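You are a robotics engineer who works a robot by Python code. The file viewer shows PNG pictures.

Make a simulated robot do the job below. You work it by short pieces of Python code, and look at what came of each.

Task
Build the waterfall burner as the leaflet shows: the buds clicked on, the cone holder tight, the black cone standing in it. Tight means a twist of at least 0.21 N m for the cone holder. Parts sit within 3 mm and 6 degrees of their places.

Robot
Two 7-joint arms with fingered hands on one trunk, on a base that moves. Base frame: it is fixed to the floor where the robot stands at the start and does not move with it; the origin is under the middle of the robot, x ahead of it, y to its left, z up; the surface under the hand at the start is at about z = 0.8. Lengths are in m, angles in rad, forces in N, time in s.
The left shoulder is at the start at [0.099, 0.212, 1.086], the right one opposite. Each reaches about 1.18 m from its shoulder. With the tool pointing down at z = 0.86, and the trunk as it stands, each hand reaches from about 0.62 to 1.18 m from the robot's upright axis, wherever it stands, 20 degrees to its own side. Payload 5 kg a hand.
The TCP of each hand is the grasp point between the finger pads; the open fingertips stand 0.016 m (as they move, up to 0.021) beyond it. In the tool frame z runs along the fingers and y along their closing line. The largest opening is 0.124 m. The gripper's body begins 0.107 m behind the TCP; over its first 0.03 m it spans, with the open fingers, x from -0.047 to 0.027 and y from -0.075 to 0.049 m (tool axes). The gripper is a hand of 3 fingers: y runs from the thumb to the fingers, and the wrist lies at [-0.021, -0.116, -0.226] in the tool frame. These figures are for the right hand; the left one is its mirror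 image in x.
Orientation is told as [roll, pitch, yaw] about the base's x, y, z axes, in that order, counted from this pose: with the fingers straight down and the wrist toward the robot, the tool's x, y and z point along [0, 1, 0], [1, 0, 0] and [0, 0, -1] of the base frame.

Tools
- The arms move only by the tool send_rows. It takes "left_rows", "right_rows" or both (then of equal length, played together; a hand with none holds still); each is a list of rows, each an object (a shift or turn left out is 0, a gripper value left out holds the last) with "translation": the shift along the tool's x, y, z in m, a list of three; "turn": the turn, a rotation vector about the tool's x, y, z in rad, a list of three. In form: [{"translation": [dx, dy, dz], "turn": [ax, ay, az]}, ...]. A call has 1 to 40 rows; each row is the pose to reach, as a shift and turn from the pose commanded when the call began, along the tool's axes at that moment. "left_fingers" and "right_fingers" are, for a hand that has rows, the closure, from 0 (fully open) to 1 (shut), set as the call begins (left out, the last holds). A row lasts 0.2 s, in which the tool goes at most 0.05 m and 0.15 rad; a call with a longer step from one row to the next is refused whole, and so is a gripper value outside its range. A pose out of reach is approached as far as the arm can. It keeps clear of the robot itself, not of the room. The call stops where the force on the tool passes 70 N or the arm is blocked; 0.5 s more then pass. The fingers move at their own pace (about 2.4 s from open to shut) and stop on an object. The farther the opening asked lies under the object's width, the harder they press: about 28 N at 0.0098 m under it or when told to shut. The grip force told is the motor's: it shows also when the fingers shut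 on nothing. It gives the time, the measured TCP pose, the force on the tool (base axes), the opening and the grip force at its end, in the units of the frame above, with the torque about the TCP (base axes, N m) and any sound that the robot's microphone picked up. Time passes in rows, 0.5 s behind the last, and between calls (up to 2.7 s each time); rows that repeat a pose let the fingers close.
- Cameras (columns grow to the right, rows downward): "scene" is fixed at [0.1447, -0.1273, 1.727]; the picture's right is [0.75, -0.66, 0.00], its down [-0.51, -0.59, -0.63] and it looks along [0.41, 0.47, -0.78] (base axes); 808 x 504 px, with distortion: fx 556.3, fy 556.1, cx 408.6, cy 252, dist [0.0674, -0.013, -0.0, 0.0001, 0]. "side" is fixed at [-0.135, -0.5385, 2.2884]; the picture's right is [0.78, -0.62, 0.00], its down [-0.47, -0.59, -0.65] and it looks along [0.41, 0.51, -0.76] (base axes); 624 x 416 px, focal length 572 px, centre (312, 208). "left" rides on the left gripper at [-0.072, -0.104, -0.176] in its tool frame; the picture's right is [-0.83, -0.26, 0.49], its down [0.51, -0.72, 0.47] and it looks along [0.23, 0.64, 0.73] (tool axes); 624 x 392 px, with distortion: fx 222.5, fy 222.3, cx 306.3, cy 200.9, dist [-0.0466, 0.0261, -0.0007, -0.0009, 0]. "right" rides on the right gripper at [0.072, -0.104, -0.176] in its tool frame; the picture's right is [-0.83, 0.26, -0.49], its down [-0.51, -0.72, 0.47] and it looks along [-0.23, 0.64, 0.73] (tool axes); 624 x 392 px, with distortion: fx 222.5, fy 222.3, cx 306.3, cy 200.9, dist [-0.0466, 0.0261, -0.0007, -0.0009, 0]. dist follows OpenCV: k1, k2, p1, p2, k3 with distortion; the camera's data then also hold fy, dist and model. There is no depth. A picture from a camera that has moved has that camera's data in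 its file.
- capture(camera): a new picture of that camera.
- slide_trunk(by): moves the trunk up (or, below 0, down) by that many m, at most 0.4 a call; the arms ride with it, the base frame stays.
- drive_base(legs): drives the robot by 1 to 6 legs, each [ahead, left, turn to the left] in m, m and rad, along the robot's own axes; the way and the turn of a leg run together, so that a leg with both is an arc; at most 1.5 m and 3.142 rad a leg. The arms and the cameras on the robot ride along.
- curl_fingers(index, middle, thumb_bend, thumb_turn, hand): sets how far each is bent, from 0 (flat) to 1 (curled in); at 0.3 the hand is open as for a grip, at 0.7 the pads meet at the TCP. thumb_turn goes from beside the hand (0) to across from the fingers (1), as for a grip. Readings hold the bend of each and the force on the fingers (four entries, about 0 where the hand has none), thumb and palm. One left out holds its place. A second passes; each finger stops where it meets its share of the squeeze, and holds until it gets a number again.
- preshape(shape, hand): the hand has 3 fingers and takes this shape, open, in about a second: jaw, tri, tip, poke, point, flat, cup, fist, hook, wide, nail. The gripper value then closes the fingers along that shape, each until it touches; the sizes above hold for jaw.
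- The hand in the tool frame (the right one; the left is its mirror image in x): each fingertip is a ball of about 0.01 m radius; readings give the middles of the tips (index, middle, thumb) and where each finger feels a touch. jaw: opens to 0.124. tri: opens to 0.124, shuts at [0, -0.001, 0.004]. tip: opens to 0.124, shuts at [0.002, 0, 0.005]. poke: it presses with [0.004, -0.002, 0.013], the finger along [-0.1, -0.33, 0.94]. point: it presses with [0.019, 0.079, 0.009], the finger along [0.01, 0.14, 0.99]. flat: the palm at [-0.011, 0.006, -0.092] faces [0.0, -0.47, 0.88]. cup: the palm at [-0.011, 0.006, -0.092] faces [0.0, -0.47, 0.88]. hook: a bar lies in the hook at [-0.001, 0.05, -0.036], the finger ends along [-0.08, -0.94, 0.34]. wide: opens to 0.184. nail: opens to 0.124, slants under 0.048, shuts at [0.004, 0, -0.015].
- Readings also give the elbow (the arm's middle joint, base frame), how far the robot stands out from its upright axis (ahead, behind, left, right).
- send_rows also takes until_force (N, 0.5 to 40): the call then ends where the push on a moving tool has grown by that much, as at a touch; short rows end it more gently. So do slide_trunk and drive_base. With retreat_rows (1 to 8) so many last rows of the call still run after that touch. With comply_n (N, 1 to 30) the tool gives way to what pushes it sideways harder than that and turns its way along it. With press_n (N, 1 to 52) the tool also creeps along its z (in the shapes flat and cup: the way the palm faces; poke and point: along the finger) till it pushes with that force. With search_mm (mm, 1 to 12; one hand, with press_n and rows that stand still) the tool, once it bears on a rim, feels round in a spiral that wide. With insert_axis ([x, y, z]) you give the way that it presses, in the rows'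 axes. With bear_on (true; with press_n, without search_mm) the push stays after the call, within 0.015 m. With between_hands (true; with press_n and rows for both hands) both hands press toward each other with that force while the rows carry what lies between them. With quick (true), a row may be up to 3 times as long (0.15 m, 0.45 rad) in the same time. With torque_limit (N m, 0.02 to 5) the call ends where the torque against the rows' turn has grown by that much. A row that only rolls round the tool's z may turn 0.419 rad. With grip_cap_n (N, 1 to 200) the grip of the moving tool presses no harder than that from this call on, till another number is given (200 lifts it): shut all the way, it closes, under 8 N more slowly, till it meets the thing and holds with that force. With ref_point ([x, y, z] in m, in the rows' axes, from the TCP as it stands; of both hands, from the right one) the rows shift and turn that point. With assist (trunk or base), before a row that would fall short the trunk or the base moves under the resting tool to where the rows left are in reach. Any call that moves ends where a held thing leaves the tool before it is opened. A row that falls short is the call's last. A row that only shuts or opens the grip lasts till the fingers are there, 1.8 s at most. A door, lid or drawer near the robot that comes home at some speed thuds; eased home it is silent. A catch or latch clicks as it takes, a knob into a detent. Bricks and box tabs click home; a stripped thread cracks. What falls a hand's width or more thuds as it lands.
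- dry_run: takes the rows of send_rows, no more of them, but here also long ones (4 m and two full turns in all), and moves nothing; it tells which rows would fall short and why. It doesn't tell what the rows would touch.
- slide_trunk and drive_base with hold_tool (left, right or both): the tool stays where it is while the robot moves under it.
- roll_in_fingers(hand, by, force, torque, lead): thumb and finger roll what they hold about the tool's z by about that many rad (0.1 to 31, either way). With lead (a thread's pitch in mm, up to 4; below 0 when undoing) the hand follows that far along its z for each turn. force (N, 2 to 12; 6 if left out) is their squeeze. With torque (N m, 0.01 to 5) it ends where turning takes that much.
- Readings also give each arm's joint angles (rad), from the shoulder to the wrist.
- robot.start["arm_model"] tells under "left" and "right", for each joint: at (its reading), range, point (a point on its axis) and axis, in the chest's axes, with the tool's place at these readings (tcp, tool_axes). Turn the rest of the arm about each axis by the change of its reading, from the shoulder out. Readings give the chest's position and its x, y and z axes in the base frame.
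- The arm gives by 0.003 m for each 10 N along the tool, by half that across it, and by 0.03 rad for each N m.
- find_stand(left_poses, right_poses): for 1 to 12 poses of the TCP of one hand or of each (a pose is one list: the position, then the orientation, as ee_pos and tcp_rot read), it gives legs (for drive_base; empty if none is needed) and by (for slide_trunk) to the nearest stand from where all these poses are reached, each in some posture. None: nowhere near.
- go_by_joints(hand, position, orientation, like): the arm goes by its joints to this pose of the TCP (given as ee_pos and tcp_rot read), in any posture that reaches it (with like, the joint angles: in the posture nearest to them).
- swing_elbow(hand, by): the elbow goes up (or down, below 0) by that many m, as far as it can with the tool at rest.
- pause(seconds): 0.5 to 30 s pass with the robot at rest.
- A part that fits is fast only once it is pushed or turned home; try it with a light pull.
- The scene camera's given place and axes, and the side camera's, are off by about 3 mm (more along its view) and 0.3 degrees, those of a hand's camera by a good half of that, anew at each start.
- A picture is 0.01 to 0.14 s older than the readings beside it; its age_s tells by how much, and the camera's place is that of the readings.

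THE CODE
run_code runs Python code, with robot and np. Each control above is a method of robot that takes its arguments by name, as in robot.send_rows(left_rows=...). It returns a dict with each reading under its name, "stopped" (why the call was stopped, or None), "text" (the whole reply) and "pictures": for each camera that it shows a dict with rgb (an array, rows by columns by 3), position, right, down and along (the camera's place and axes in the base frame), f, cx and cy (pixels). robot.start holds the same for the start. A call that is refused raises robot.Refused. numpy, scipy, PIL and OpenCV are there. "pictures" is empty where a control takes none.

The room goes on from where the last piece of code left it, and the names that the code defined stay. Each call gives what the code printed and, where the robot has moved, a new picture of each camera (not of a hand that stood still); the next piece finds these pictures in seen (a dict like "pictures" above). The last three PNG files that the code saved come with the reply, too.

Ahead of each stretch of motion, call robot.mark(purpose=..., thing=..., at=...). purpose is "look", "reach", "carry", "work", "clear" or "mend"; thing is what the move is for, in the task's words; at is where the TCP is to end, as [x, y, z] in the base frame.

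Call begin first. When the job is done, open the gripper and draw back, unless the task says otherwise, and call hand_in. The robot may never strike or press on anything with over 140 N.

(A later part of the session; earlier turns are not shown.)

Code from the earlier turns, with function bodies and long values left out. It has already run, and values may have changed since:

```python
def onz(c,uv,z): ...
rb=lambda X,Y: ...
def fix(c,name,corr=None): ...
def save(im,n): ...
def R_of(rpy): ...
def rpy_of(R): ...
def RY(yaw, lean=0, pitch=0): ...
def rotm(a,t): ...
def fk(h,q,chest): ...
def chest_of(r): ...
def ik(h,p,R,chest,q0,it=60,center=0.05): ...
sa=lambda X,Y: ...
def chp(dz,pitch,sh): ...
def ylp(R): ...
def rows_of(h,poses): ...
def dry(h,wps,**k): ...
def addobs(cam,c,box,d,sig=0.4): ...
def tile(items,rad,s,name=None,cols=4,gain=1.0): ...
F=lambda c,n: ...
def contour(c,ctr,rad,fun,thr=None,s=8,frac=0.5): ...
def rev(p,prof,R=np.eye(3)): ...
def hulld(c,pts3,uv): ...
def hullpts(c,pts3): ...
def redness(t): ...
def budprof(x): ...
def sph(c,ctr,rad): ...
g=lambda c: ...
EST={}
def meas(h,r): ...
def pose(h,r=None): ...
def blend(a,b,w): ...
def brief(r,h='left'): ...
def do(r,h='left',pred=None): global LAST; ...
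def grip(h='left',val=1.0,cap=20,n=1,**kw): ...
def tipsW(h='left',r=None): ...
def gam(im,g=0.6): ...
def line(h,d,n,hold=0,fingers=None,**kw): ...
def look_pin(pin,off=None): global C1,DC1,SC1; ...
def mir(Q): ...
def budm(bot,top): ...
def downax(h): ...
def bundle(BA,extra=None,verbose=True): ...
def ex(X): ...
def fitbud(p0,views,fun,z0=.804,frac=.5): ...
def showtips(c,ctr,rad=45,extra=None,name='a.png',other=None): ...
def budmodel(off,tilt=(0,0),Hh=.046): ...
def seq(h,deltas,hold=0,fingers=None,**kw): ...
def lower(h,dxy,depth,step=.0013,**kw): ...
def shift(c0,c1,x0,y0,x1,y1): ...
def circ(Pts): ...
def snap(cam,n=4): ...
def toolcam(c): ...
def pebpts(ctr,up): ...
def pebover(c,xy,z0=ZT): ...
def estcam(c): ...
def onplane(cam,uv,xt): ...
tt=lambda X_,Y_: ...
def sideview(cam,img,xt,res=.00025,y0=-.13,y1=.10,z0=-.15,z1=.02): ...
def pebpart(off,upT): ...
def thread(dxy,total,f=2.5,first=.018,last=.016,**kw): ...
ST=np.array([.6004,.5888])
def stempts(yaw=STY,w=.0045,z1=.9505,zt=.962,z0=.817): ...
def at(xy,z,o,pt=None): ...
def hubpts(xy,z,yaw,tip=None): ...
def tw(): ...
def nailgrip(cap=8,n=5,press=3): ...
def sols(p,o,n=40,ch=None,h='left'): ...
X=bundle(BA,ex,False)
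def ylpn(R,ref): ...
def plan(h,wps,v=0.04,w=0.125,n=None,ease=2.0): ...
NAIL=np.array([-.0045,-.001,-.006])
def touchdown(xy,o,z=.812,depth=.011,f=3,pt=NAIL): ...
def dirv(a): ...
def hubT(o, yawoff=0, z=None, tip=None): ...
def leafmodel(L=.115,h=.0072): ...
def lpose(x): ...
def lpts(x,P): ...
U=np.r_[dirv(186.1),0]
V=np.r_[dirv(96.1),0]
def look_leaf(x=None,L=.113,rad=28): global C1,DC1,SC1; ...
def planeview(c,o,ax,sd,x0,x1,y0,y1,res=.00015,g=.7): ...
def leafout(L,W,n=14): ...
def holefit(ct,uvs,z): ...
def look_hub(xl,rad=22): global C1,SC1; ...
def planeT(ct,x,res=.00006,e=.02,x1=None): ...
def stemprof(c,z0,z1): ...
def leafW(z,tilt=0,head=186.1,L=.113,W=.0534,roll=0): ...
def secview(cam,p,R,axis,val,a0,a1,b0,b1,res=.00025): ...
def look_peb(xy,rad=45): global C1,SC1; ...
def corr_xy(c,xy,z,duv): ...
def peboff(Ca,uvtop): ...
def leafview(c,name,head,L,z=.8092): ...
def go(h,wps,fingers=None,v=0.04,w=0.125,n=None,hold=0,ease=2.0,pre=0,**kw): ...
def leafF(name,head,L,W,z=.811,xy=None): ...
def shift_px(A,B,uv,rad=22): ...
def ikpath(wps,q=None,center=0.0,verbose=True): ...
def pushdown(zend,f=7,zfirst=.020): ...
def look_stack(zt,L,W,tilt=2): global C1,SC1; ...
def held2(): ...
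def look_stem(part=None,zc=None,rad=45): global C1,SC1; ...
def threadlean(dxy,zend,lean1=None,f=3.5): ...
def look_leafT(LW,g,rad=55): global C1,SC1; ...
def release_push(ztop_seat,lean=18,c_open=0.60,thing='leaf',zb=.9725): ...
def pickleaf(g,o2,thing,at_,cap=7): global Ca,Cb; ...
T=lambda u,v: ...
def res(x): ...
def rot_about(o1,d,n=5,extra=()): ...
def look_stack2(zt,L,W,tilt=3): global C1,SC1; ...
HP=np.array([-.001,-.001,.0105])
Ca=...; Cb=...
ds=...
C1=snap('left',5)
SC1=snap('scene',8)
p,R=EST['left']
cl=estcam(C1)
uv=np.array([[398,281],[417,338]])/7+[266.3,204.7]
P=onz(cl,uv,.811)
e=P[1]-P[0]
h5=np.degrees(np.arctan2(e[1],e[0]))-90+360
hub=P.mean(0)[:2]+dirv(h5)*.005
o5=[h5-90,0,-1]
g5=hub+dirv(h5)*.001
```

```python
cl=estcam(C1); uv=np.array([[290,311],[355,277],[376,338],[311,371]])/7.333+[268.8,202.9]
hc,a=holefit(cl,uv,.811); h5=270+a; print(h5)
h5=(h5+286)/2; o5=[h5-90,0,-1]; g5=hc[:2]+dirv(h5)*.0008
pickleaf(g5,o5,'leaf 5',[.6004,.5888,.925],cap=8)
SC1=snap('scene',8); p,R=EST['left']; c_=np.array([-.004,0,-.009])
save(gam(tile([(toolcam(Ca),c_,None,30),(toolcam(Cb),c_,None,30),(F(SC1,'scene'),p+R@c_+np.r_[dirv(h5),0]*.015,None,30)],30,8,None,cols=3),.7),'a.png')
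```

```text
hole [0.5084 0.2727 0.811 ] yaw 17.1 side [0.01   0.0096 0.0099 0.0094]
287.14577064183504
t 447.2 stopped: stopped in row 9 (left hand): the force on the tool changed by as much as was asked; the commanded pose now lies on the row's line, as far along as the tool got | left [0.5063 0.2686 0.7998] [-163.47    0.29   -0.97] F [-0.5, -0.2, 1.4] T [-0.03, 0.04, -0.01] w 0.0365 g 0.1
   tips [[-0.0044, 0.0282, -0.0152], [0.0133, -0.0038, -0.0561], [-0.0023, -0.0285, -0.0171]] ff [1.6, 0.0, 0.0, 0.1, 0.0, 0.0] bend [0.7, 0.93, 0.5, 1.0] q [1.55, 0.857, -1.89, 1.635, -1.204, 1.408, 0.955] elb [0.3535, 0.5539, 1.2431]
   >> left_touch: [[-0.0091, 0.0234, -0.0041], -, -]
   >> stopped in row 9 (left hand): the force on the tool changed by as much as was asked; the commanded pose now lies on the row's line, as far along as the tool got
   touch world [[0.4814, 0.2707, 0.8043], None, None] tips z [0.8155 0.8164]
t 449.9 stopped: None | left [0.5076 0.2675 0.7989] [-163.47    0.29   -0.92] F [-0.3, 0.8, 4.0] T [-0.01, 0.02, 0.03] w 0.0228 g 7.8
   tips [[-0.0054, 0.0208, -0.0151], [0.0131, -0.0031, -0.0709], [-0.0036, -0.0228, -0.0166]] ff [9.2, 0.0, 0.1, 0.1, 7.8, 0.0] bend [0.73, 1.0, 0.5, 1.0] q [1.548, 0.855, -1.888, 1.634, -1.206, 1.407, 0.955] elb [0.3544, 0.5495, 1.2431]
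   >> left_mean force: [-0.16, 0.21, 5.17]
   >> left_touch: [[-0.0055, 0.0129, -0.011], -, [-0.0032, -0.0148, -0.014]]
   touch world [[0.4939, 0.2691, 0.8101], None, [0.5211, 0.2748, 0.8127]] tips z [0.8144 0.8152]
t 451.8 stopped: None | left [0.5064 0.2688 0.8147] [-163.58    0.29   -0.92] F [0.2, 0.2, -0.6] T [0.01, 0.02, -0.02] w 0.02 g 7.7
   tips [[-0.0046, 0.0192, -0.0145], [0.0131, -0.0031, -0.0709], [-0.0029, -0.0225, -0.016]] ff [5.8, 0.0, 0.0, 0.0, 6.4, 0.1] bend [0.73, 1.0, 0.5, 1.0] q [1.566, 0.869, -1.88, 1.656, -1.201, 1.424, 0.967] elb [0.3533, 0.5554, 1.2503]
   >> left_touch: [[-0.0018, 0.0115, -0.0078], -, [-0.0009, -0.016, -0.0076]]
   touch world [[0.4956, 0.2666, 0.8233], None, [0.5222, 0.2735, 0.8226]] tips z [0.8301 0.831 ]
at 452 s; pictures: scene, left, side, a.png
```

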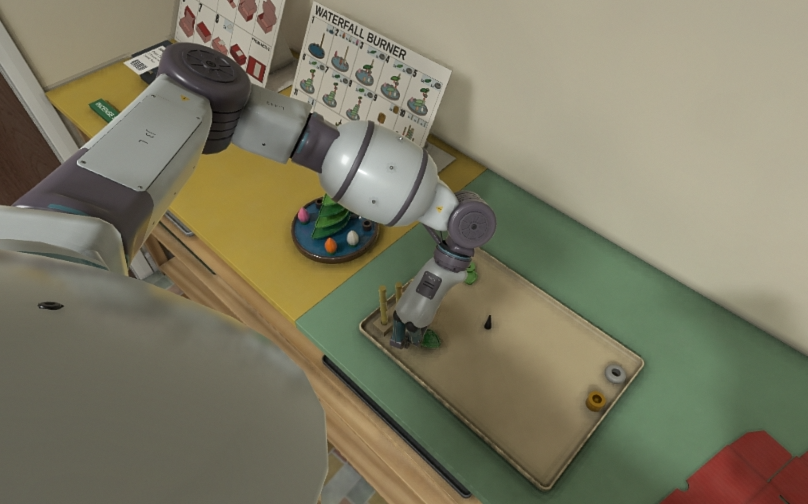

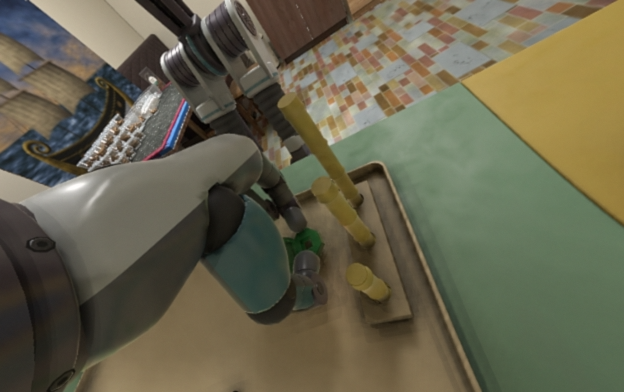

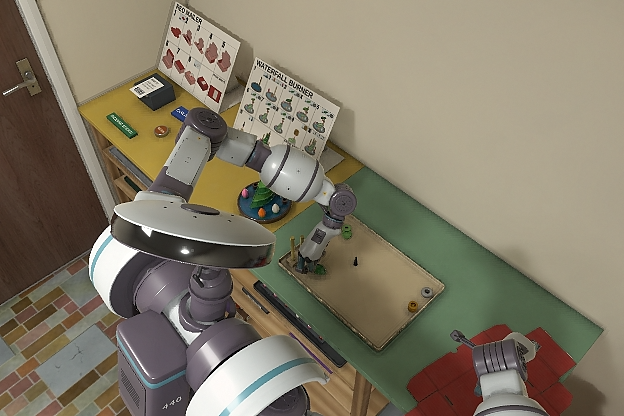

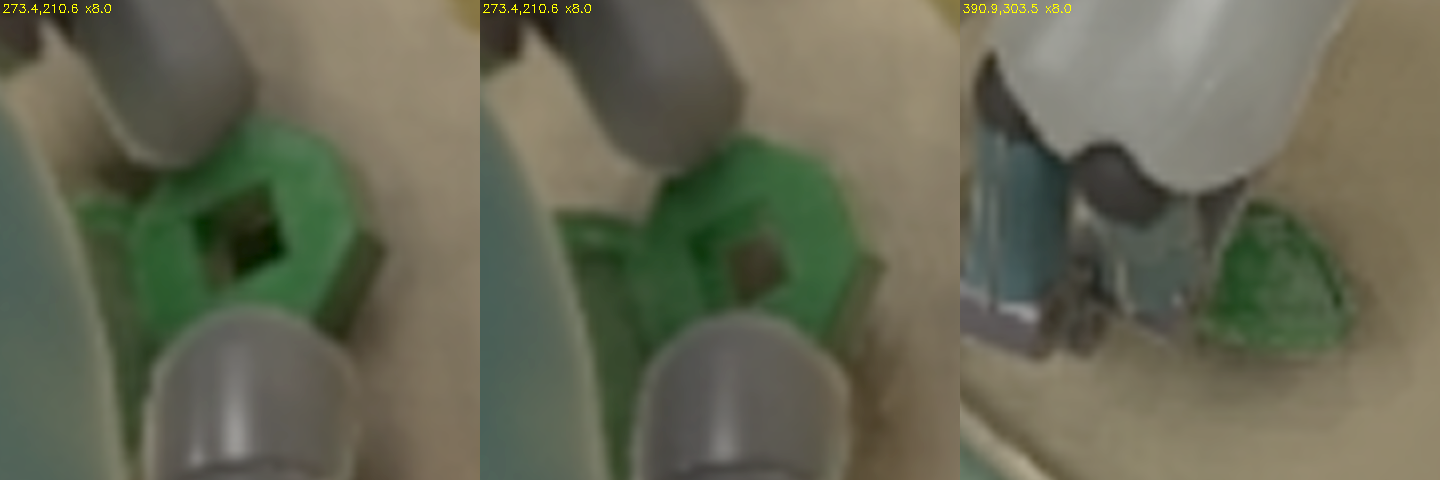

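```python
ct=toolcam(Cb); uv=(np.array([[690,238],[768,200],[790,272],[716,312]])-[480,0])/8+[273.4,210.6]
hc,ya=holefit(ct,uv[:4],-.008); xl=np.r_[hc,ya,0,0]
M=lpts(xl,np.vstack([leafmodel(.057),leafout(.057,.037)]))
p,R=EST['left']; cs=F(SC1,'scene')
save(gam(tile([(ct,hc+[0,0,.003],None,22),(ct,hc+[0,0,.003],M,22),(cs,p+R@(hc+[.02,0,0]),M@R.T+p,22)],22,12,None,cols=3),.6),'a.png')
```

```text
hole [-0.0054 -0.0024 -0.008 ] yaw 0.5 side [0.0106 0.0098 0.0099 0.0097]
at 452 s; pictures: a.png
```

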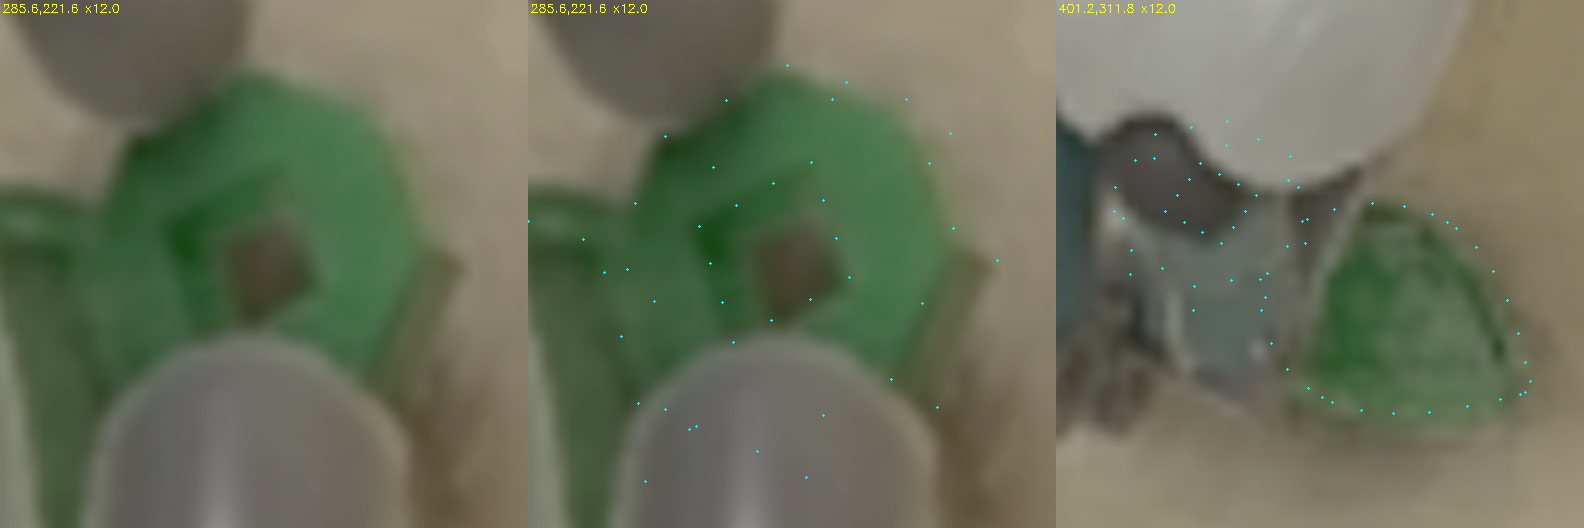

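```python
off=hc+[0,0,.0073]; oS=[96.1+ya,0,-1]; tgt=ST+V[:2]*.0008
p,R=EST['left']
w=[(p+[.004,-.001,.08],[195,0,-1]),(np.array([.535,.305,.965]),[180,0,-1]),(np.array([.588,.53,.988]),[110,0,-1]),(at(tgt,.9675,oS,off),oS)]
r=go('left',w,v=.024,w=.085,ease=3,hold=1); tw()
look_hub(xl)
```

```text
t 458.0 stopped: None | left [0.5931 0.5911 0.9641] [96.77 -0.11 -0.74] F [0.0, 0.1, -0.4] T [-0.04, 0.01, 0.04] w 0.0199 g 8.2
   tips [[-0.0051, 0.0189, -0.0137], [0.0131, -0.0031, -0.0709], [-0.0033, -0.0233, -0.0174]] ff [6.0, 0.0, 0.1, 0.0, 6.5, 0.0] bend [0.72, 1.0, 0.5, 1.0] q [1.995, 1.234, -2.119, 1.792, -2.103, 1.621, -0.813] elb [0.2204, 0.6538, 1.3591]
   >> left_touch: [[-0.0031, 0.0121, -0.0089], -, [-0.0013, -0.0145, -0.0063]]
   touch world [[0.5948, 0.6034, 0.9732], None, [0.5961, 0.5768, 0.9702]] tips z [0.978  0.9812]
hole bottom u,v,z 0.0015 0.0007 0.9648
at 458 s; pictures: scene, left, side, a.png
```

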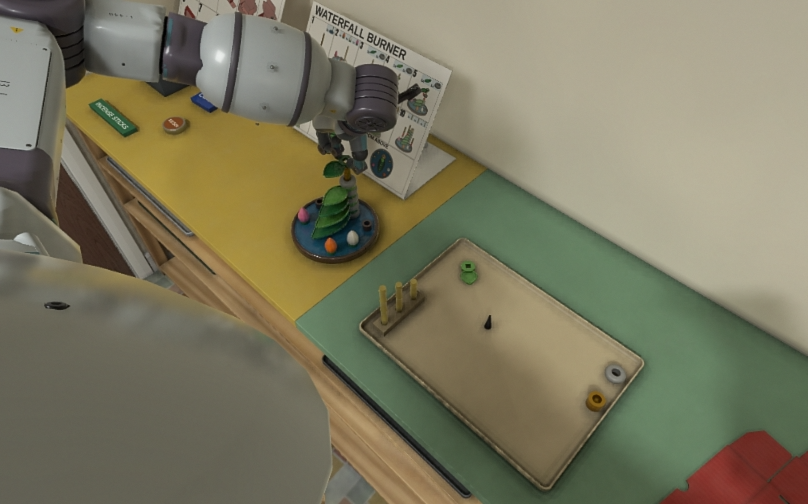

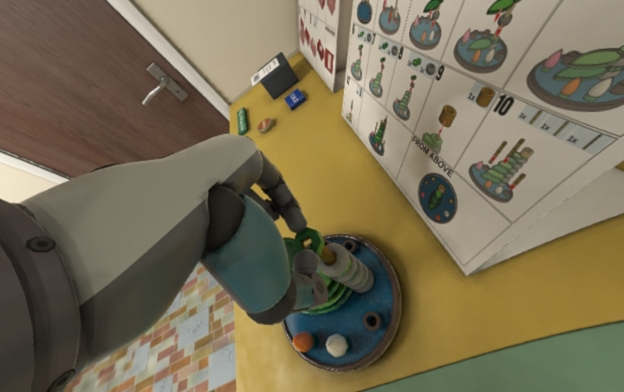

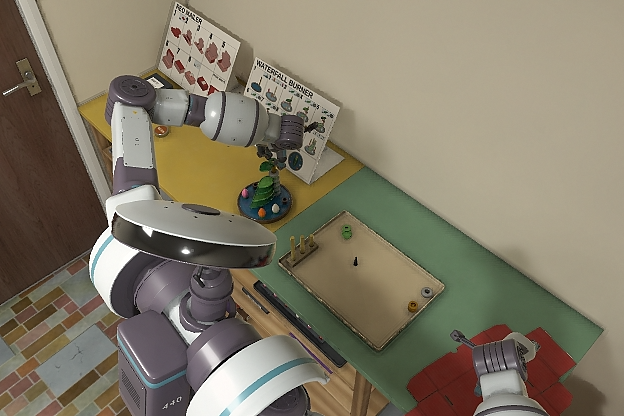

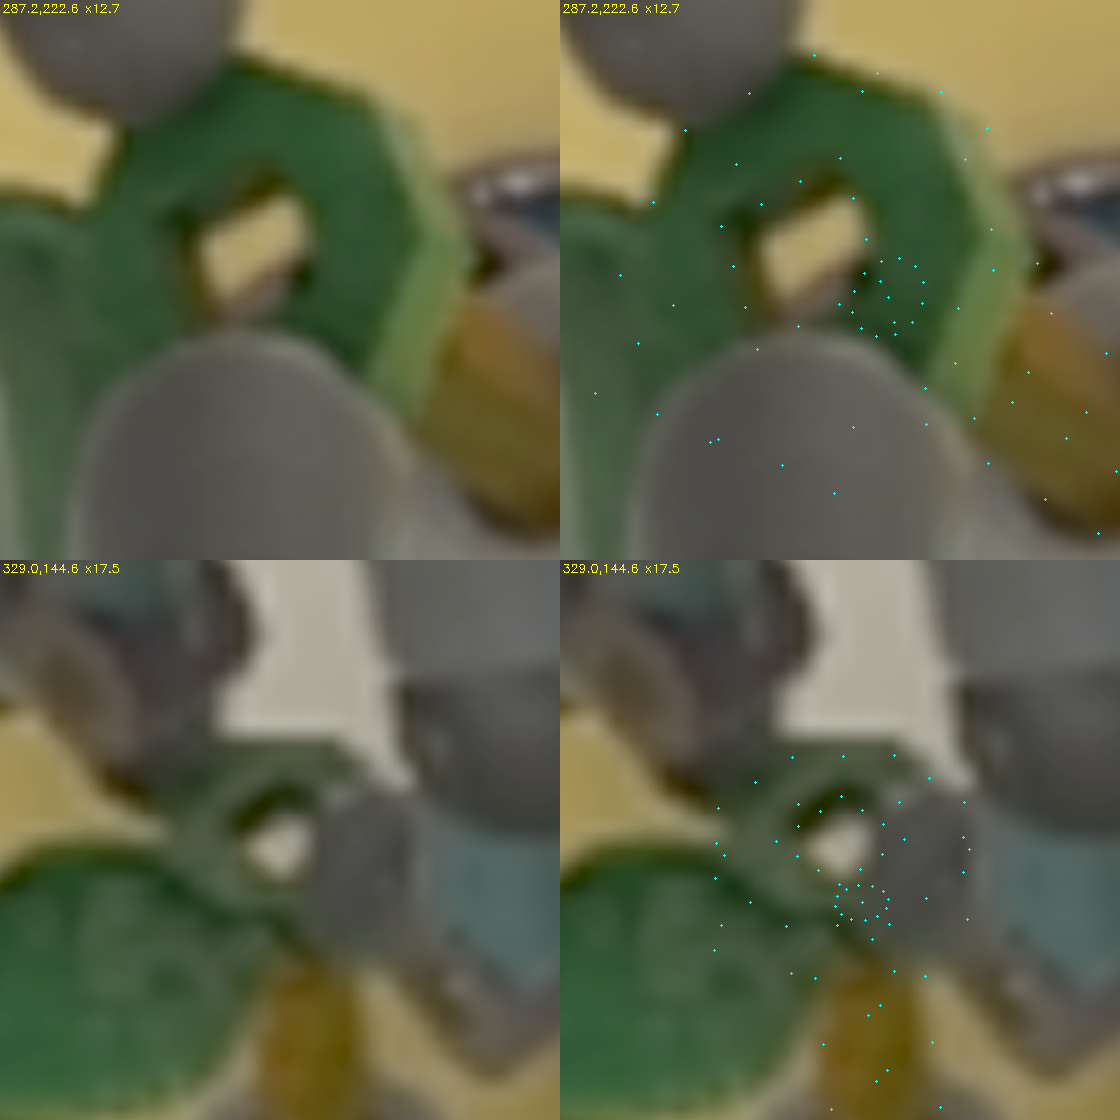

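```python
d=-.0016*U+.0004*V
r=seq('left',[d*.7,d,d+[0,0,-.0005]],hold=1,until_force=3); tw()
look_hub(xl)
```

```text
t 459.0 stopped: None | left [0.5952 0.5918 0.9643] [96.89 -0.06 -0.8 ] F [0.6, 0.1, -0.4] T [0.01, -0.01, 0.0] w 0.02 g 8.1
   tips [[-0.0051, 0.0189, -0.0137], [0.0131, -0.0031, -0.0709], [-0.0037, -0.0235, -0.0157]] ff [6.7, 0.0, 0.1, 0.0, 7.1, 0.0] bend [0.72, 1.0, 0.5, 1.0] q [1.993, 1.23, -2.117, 1.787, -2.103, 1.62, -0.815] elb [0.2245, 0.6559, 1.3579]
   >> left_touch: [[-0.0028, 0.0116, -0.0081], -, [-0.0011, -0.0163, -0.0059]]
   touch world [[0.5964, 0.6035, 0.9722], None, [0.598, 0.5756, 0.9696]] tips z [0.9779 0.9793]
hole bottom u,v,z -0.0004 0.0012 0.9646
at 459 s; pictures: scene, side, a.png
```

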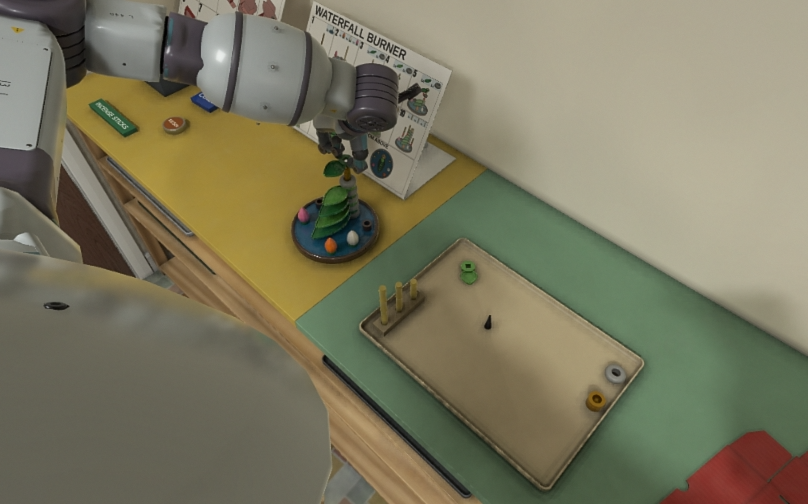

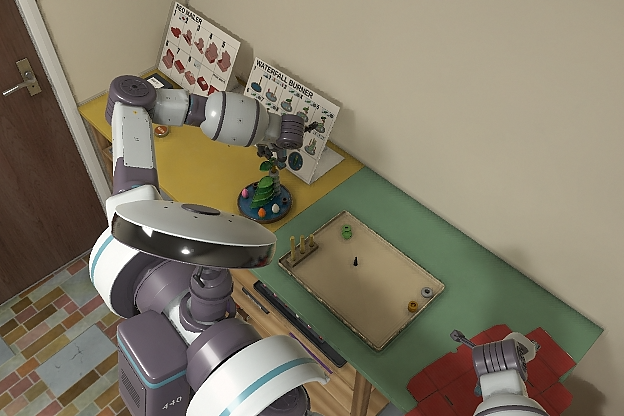

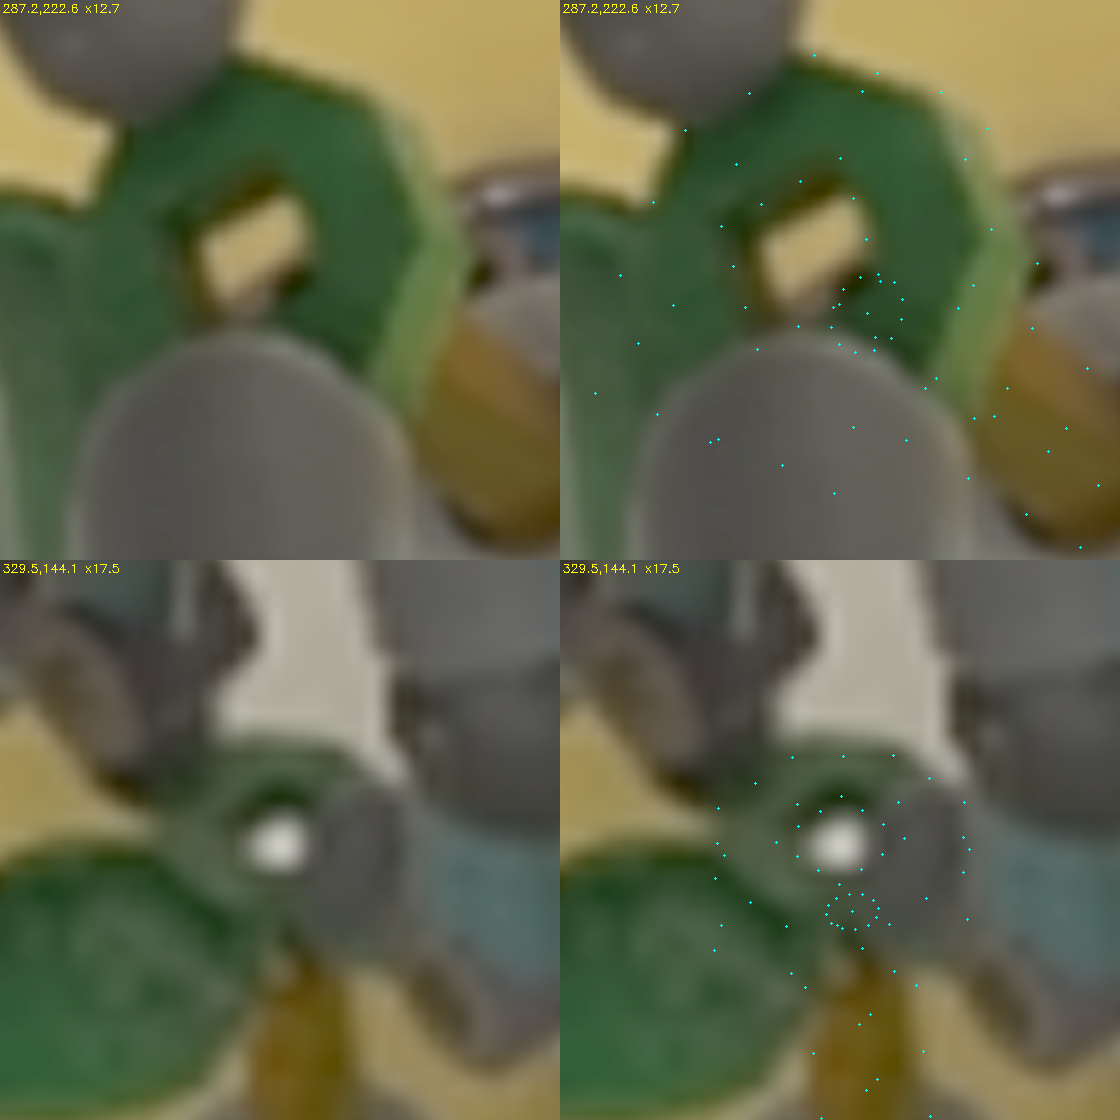

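```python
r=seq('left',[[0,.0002,-z] for z in np.r_[np.arange(1,7)*.0009,.0054+np.arange(1,5)*.0013]],hold=1,until_force=2.8); tw()
look_hub(xl)
```

```text
t 461.4 stopped: None | left [0.596  0.5922 0.954 ] [96.89 -0.06 -0.8 ] F [1.0, -0.2, -0.5] T [-0.01, 0.0, 0.0] w 0.0207 g 7.9
   tips [[-0.0047, 0.0186, -0.015], [0.0131, -0.0031, -0.0709], [-0.0037, -0.0235, -0.0157]] ff [6.8, 0.0, 0.0, 0.1, 7.0, 0.0] bend [0.73, 1.0, 0.5, 1.0] q [1.976, 1.223, -2.119, 1.777, -2.108, 1.606, -0.808] elb [0.2252, 0.6539, 1.3539]
   >> left_touch: [[-0.002, 0.0129, -0.0081], -, [-0.0013, -0.0156, -0.0064]]
   touch world [[0.5959, 0.605, 0.9619], None, [0.5986, 0.5766, 0.9599]] tips z [0.9689 0.969 ]
hole bottom u,v,z -0.0009 0.0014 0.9543
at 461 s; pictures: scene, left, side, a.png
```

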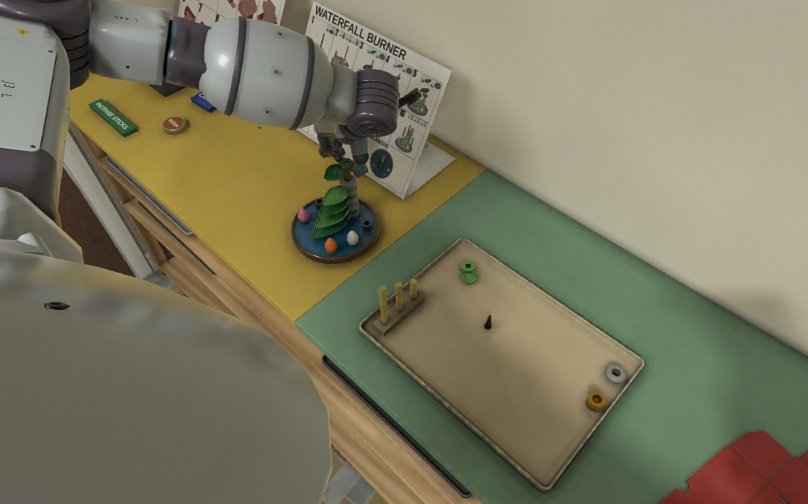

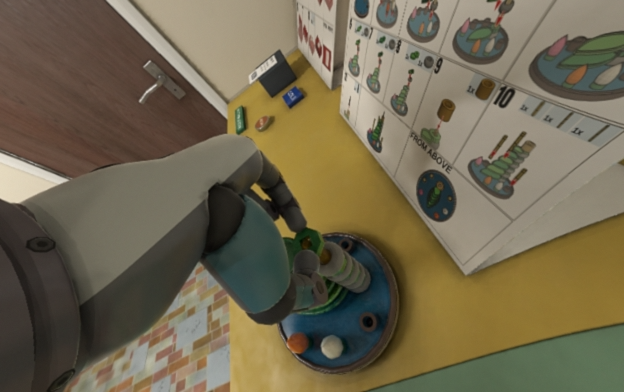

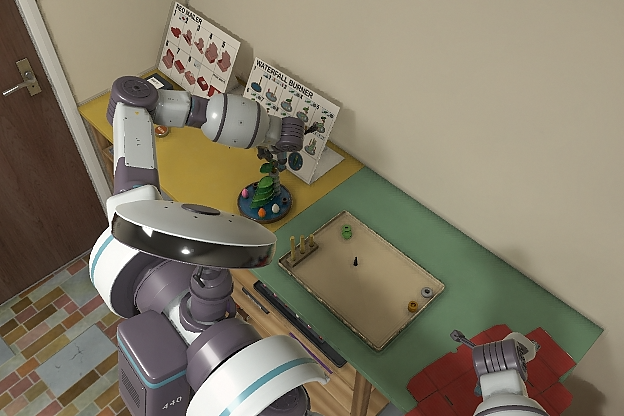

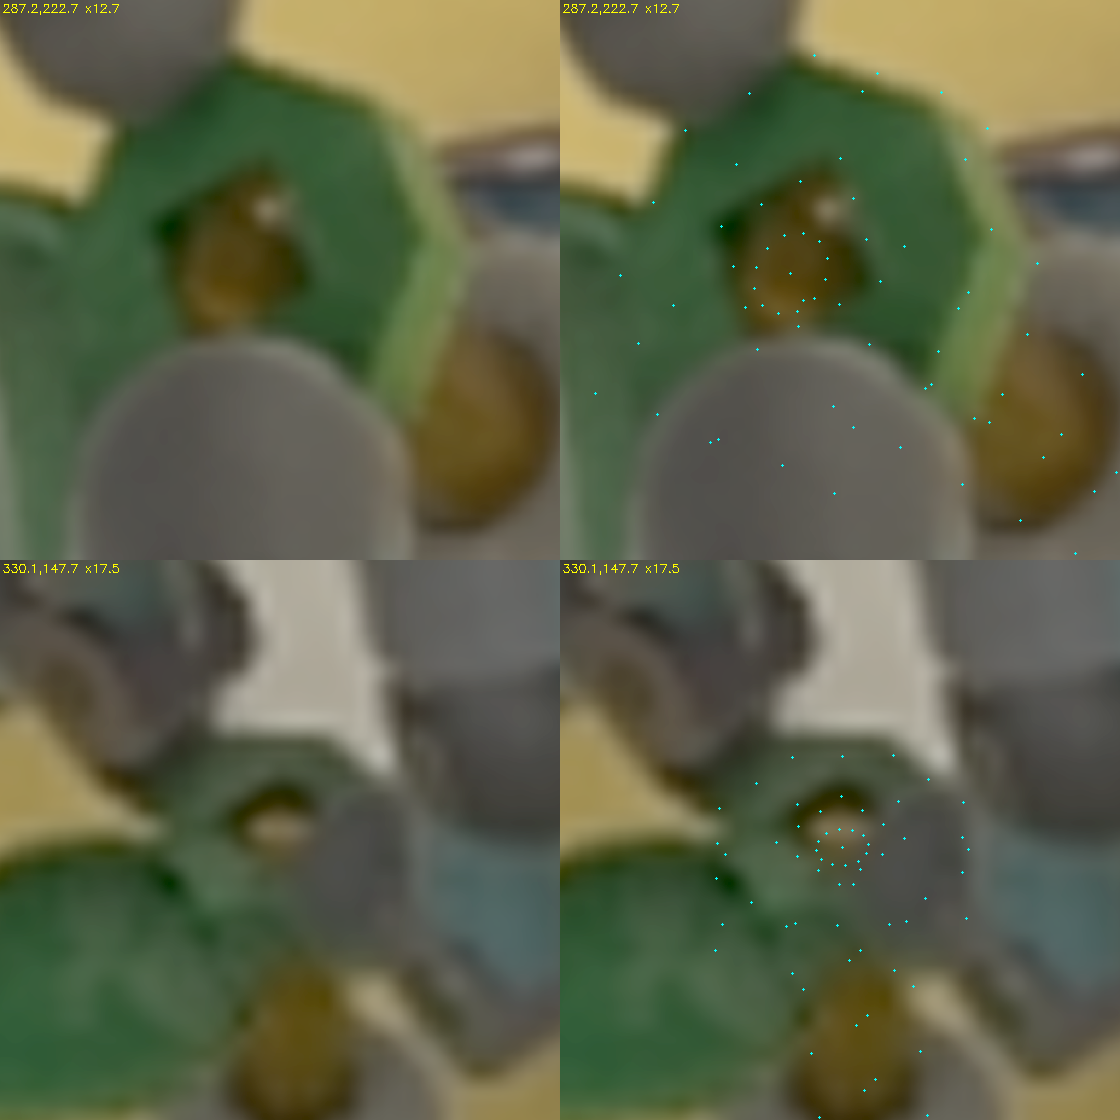

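```python
d=.0010*U-.0005*V
zs=[0,0]+list(np.arange(1,10)*.00086)+list(.00774+np.arange(1,8)*.0026)+list(.026+np.arange(1,8)*.0014)
r=seq('left',[d+[0,0,-z] for z in zs],until_force=3.2); tw()
look_hub(xl,rad=28)
```

```text
t 464.8 stopped: stopped in row 15 (left hand): the force on the tool changed by as much as was asked; the commanded pose now lies on the row's line, as far along as the tool got | left [0.5956 0.5907 0.9423] [96.89 -0.06 -0.8 ] F [0.3, -0.1, 0.6] T [-0.02, 0.0, 0.0] w 0.0211 g 7.6
   tips [[-0.0047, 0.0186, -0.015], [0.0131, -0.0031, -0.0709], [-0.0035, -0.0225, -0.017]] ff [5.7, 0.1, 0.0, 0.0, 6.5, 0.0] bend [0.73, 1.0, 0.5, 1.0] q [1.955, 1.218, -2.119, 1.772, -2.114, 1.59, -0.794] elb [0.2264, 0.6526, 1.3498]
   >> left_touch: [[-0.0025, 0.0132, -0.0078], -, [-0.0004, -0.0166, -0.0071]]
   >> stopped in row 15 (left hand): the force on the tool changed by as much as was asked; the commanded pose now lies on the row's line, as far along as the tool got
   touch world [[0.5965, 0.604, 0.9503], None, [0.598, 0.5742, 0.9492]] tips z [0.9576 0.959 ]
hole bottom u,v,z -0.0009 0.0001 0.943
at 465 s; pictures: scene, left, side, a.png
```

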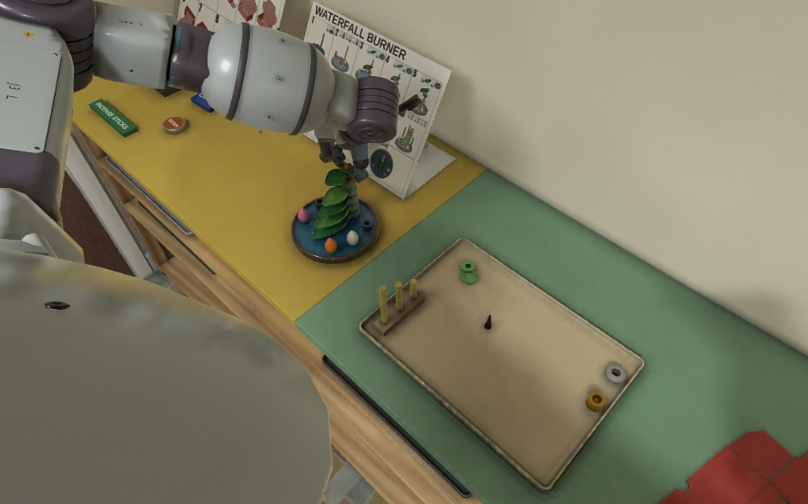

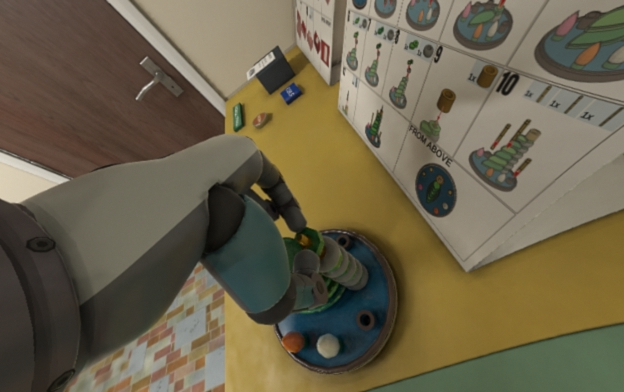

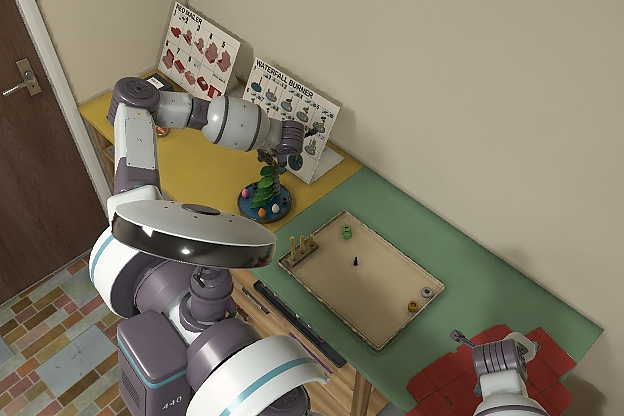

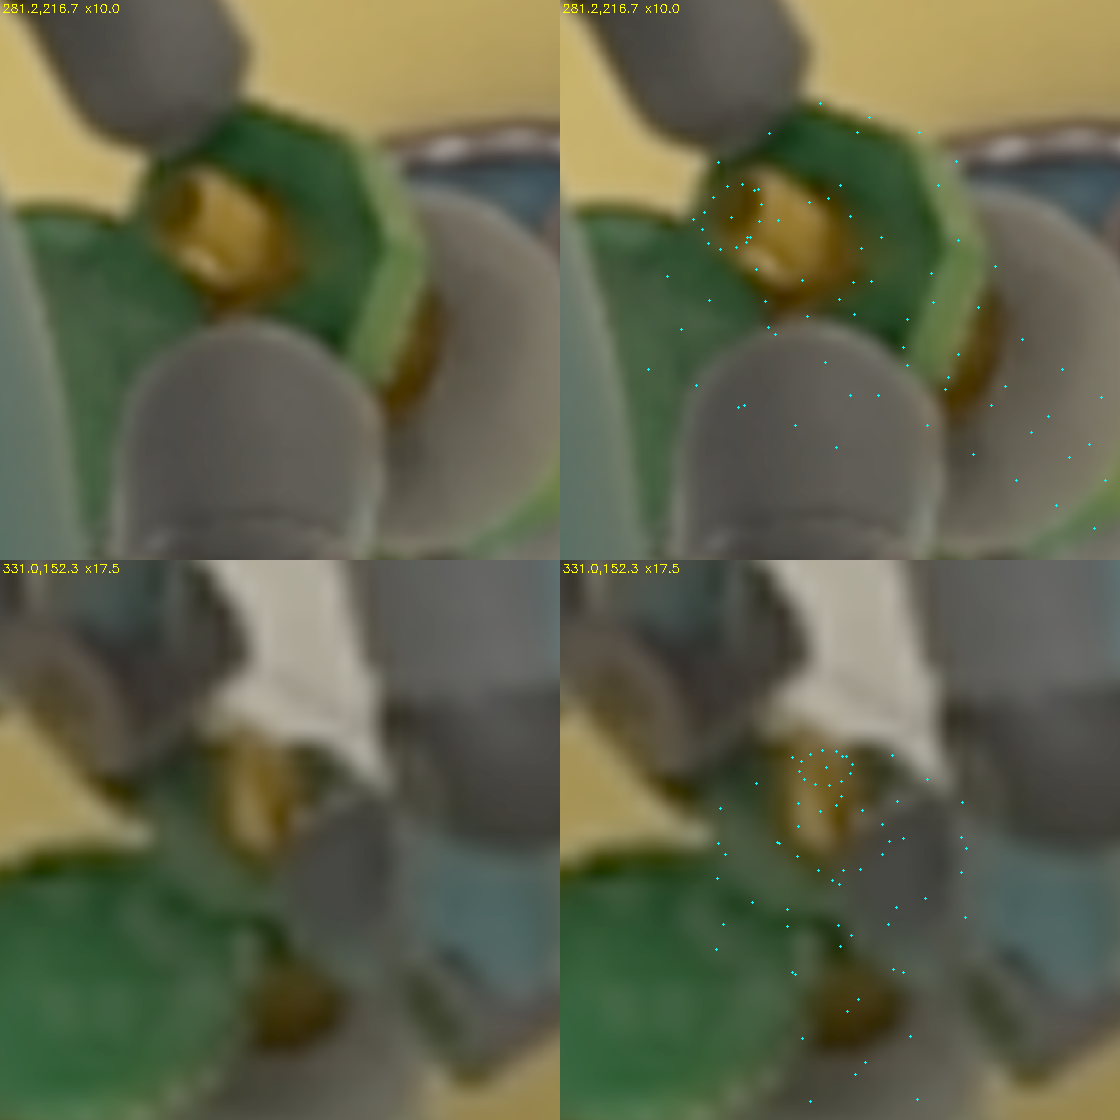

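```python
d=.0003*U+.0003*V
zs=list(np.arange(1,18)*.0014)
r=seq('left',[d+[0,0,-z] for z in zs],until_force=5); tw()
look_hub(xl,rad=28)
```

```text
t 466.4 stopped: stopped in row 5 (left hand): the force on the tool changed by as much as was asked; the commanded pose now lies on the row's line, as far along as the tool got | left [0.5951 0.592  0.94  ] [96.89 -0.06 -0.8 ] F [0.5, 0.0, -1.6] T [-0.02, 0.03, 0.03] w 0.0199 g 7.8
   tips [[-0.0056, 0.0188, -0.0141], [0.0131, -0.0031, -0.0709], [-0.0033, -0.0228, -0.0167]] ff [6.3, 0.0, 0.1, 0.0, 6.3, 0.0] bend [0.72, 1.0, 0.5, 1.0] q [1.948, 1.216, -2.117, 1.768, -2.115, 1.587, -0.792] elb [0.2285, 0.6506, 1.3516]
   >> left_touch: [[-0.002, 0.0119, -0.0082], -, [0.0, -0.0151, -0.0072]]
   >> stopped in row 5 (left hand): the force on the tool changed by as much as was asked; the commanded pose now lies on the row's line, as far along as the tool got
   touch world [[0.5957, 0.6039, 0.9484], None, [0.5969, 0.5769, 0.947]] tips z [0.9544 0.9564]
hole bottom u,v,z -0.0006 0.0014 0.9407
at 466 s; pictures: scene, left, side, a.png
```

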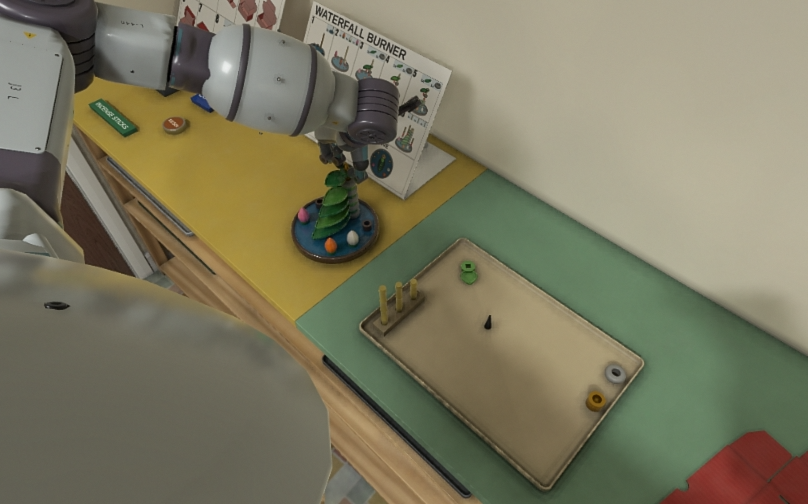

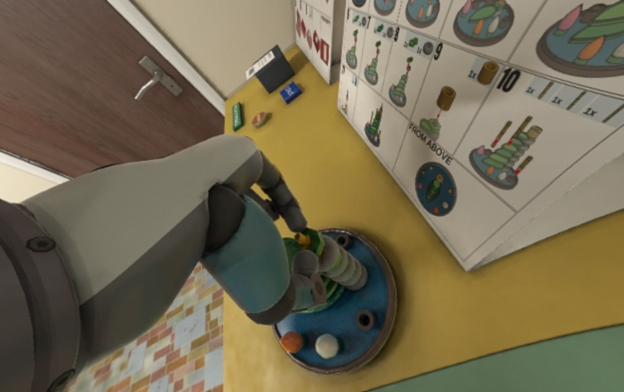

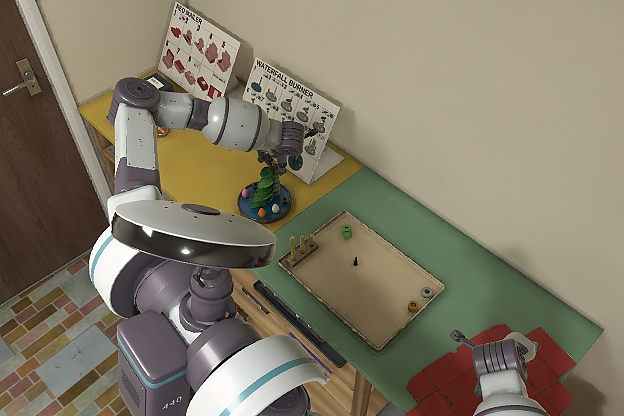

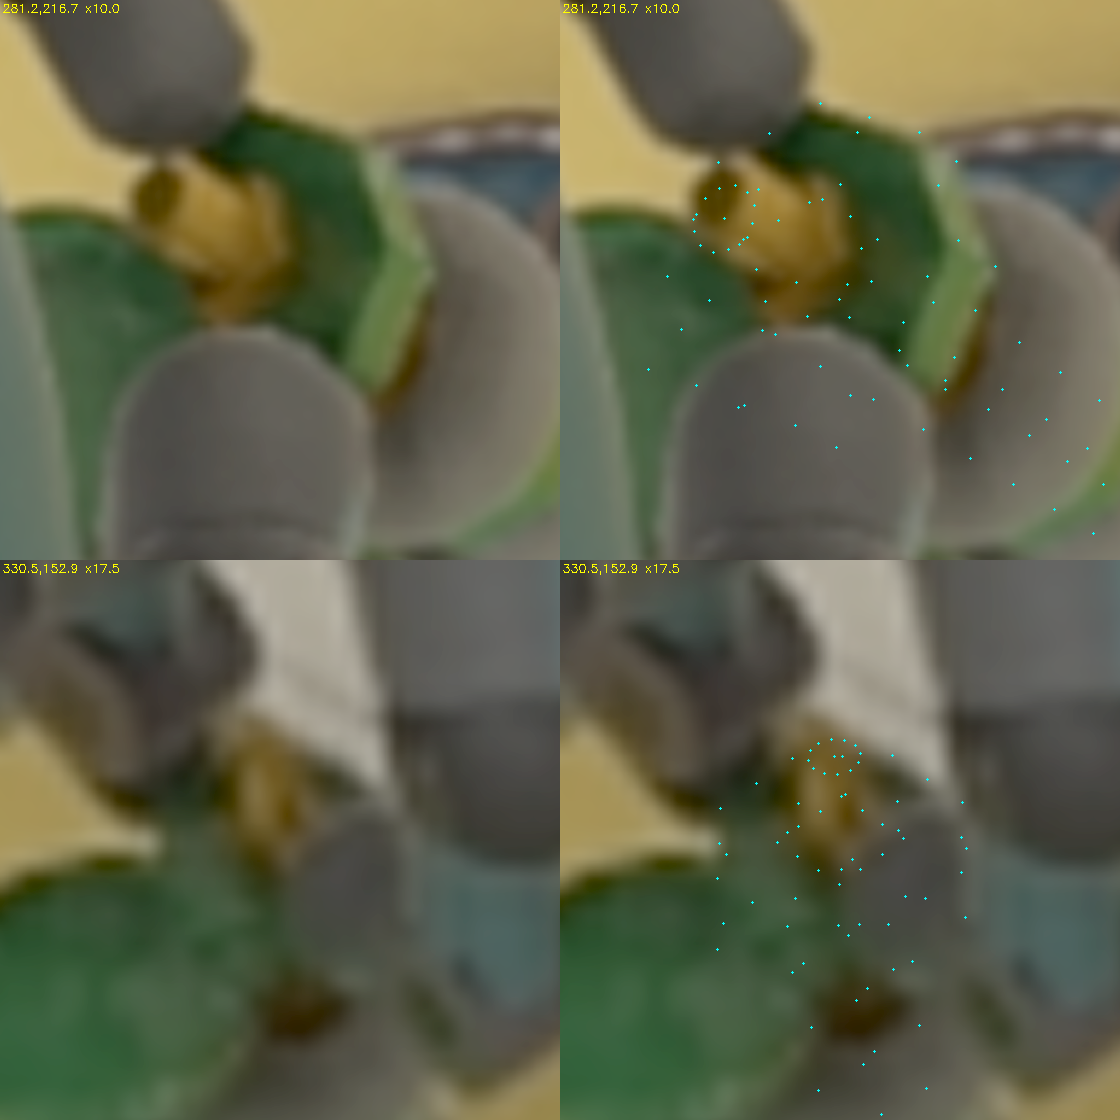

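```python
robot.mark(purpose='work',thing='leaf 5',at=[.595,.592,.923])
off=hc+[0,0,.0036]
ps=rot_about([96.6,-6,-1],[0,-.0003,0],n=4,extra=[np.array([0,0,-z]) for z in np.arange(1,16)*.0014])
r=do(robot.send_rows(left_rows=rows_of('left',ps),until_force=5),'left',ps[-1]); tw()
look_hub(xl,rad=34)
```

```text
t 470.8 stopped: stopped in row 19 (left hand): the force on the tool changed by as much as was asked; the commanded pose now lies on the row's line, as far along as the tool got | left [0.5941 0.5915 0.9224] [96.67 -5.79 -1.21] F [0.9, 0.3, 0.8] T [-0.03, -0.01, 0.05] w 0.0206 g 7.6
   tips [[-0.0056, 0.0188, -0.0141], [0.0131, -0.0031, -0.0709], [-0.003, -0.0231, -0.0176]] ff [7.3, 0.0, 0.0, 0.0, 7.5, 0.1] bend [0.72, 1.0, 0.5, 1.0] q [1.915, 1.164, -2.115, 1.695, -2.059, 1.609, -0.859] elb [0.2516, 0.6377, 1.3449]
   >> left_touch: [[-0.0026, 0.0122, -0.008], -, [-0.001, -0.0151, -0.0078]]
   >> stopped in row 19 (left hand): the force on the tool changed by as much as was asked; the commanded pose now lies on the row's line, as far along as the tool got
   touch world [[0.5961, 0.6038, 0.9304], None, [0.5976, 0.5765, 0.9297]] tips z [0.9363 0.9391]
hole bottom u,v,z 0.0004 0.001 0.9225
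at 471 s; pictures: scene, left, side, a.png
```

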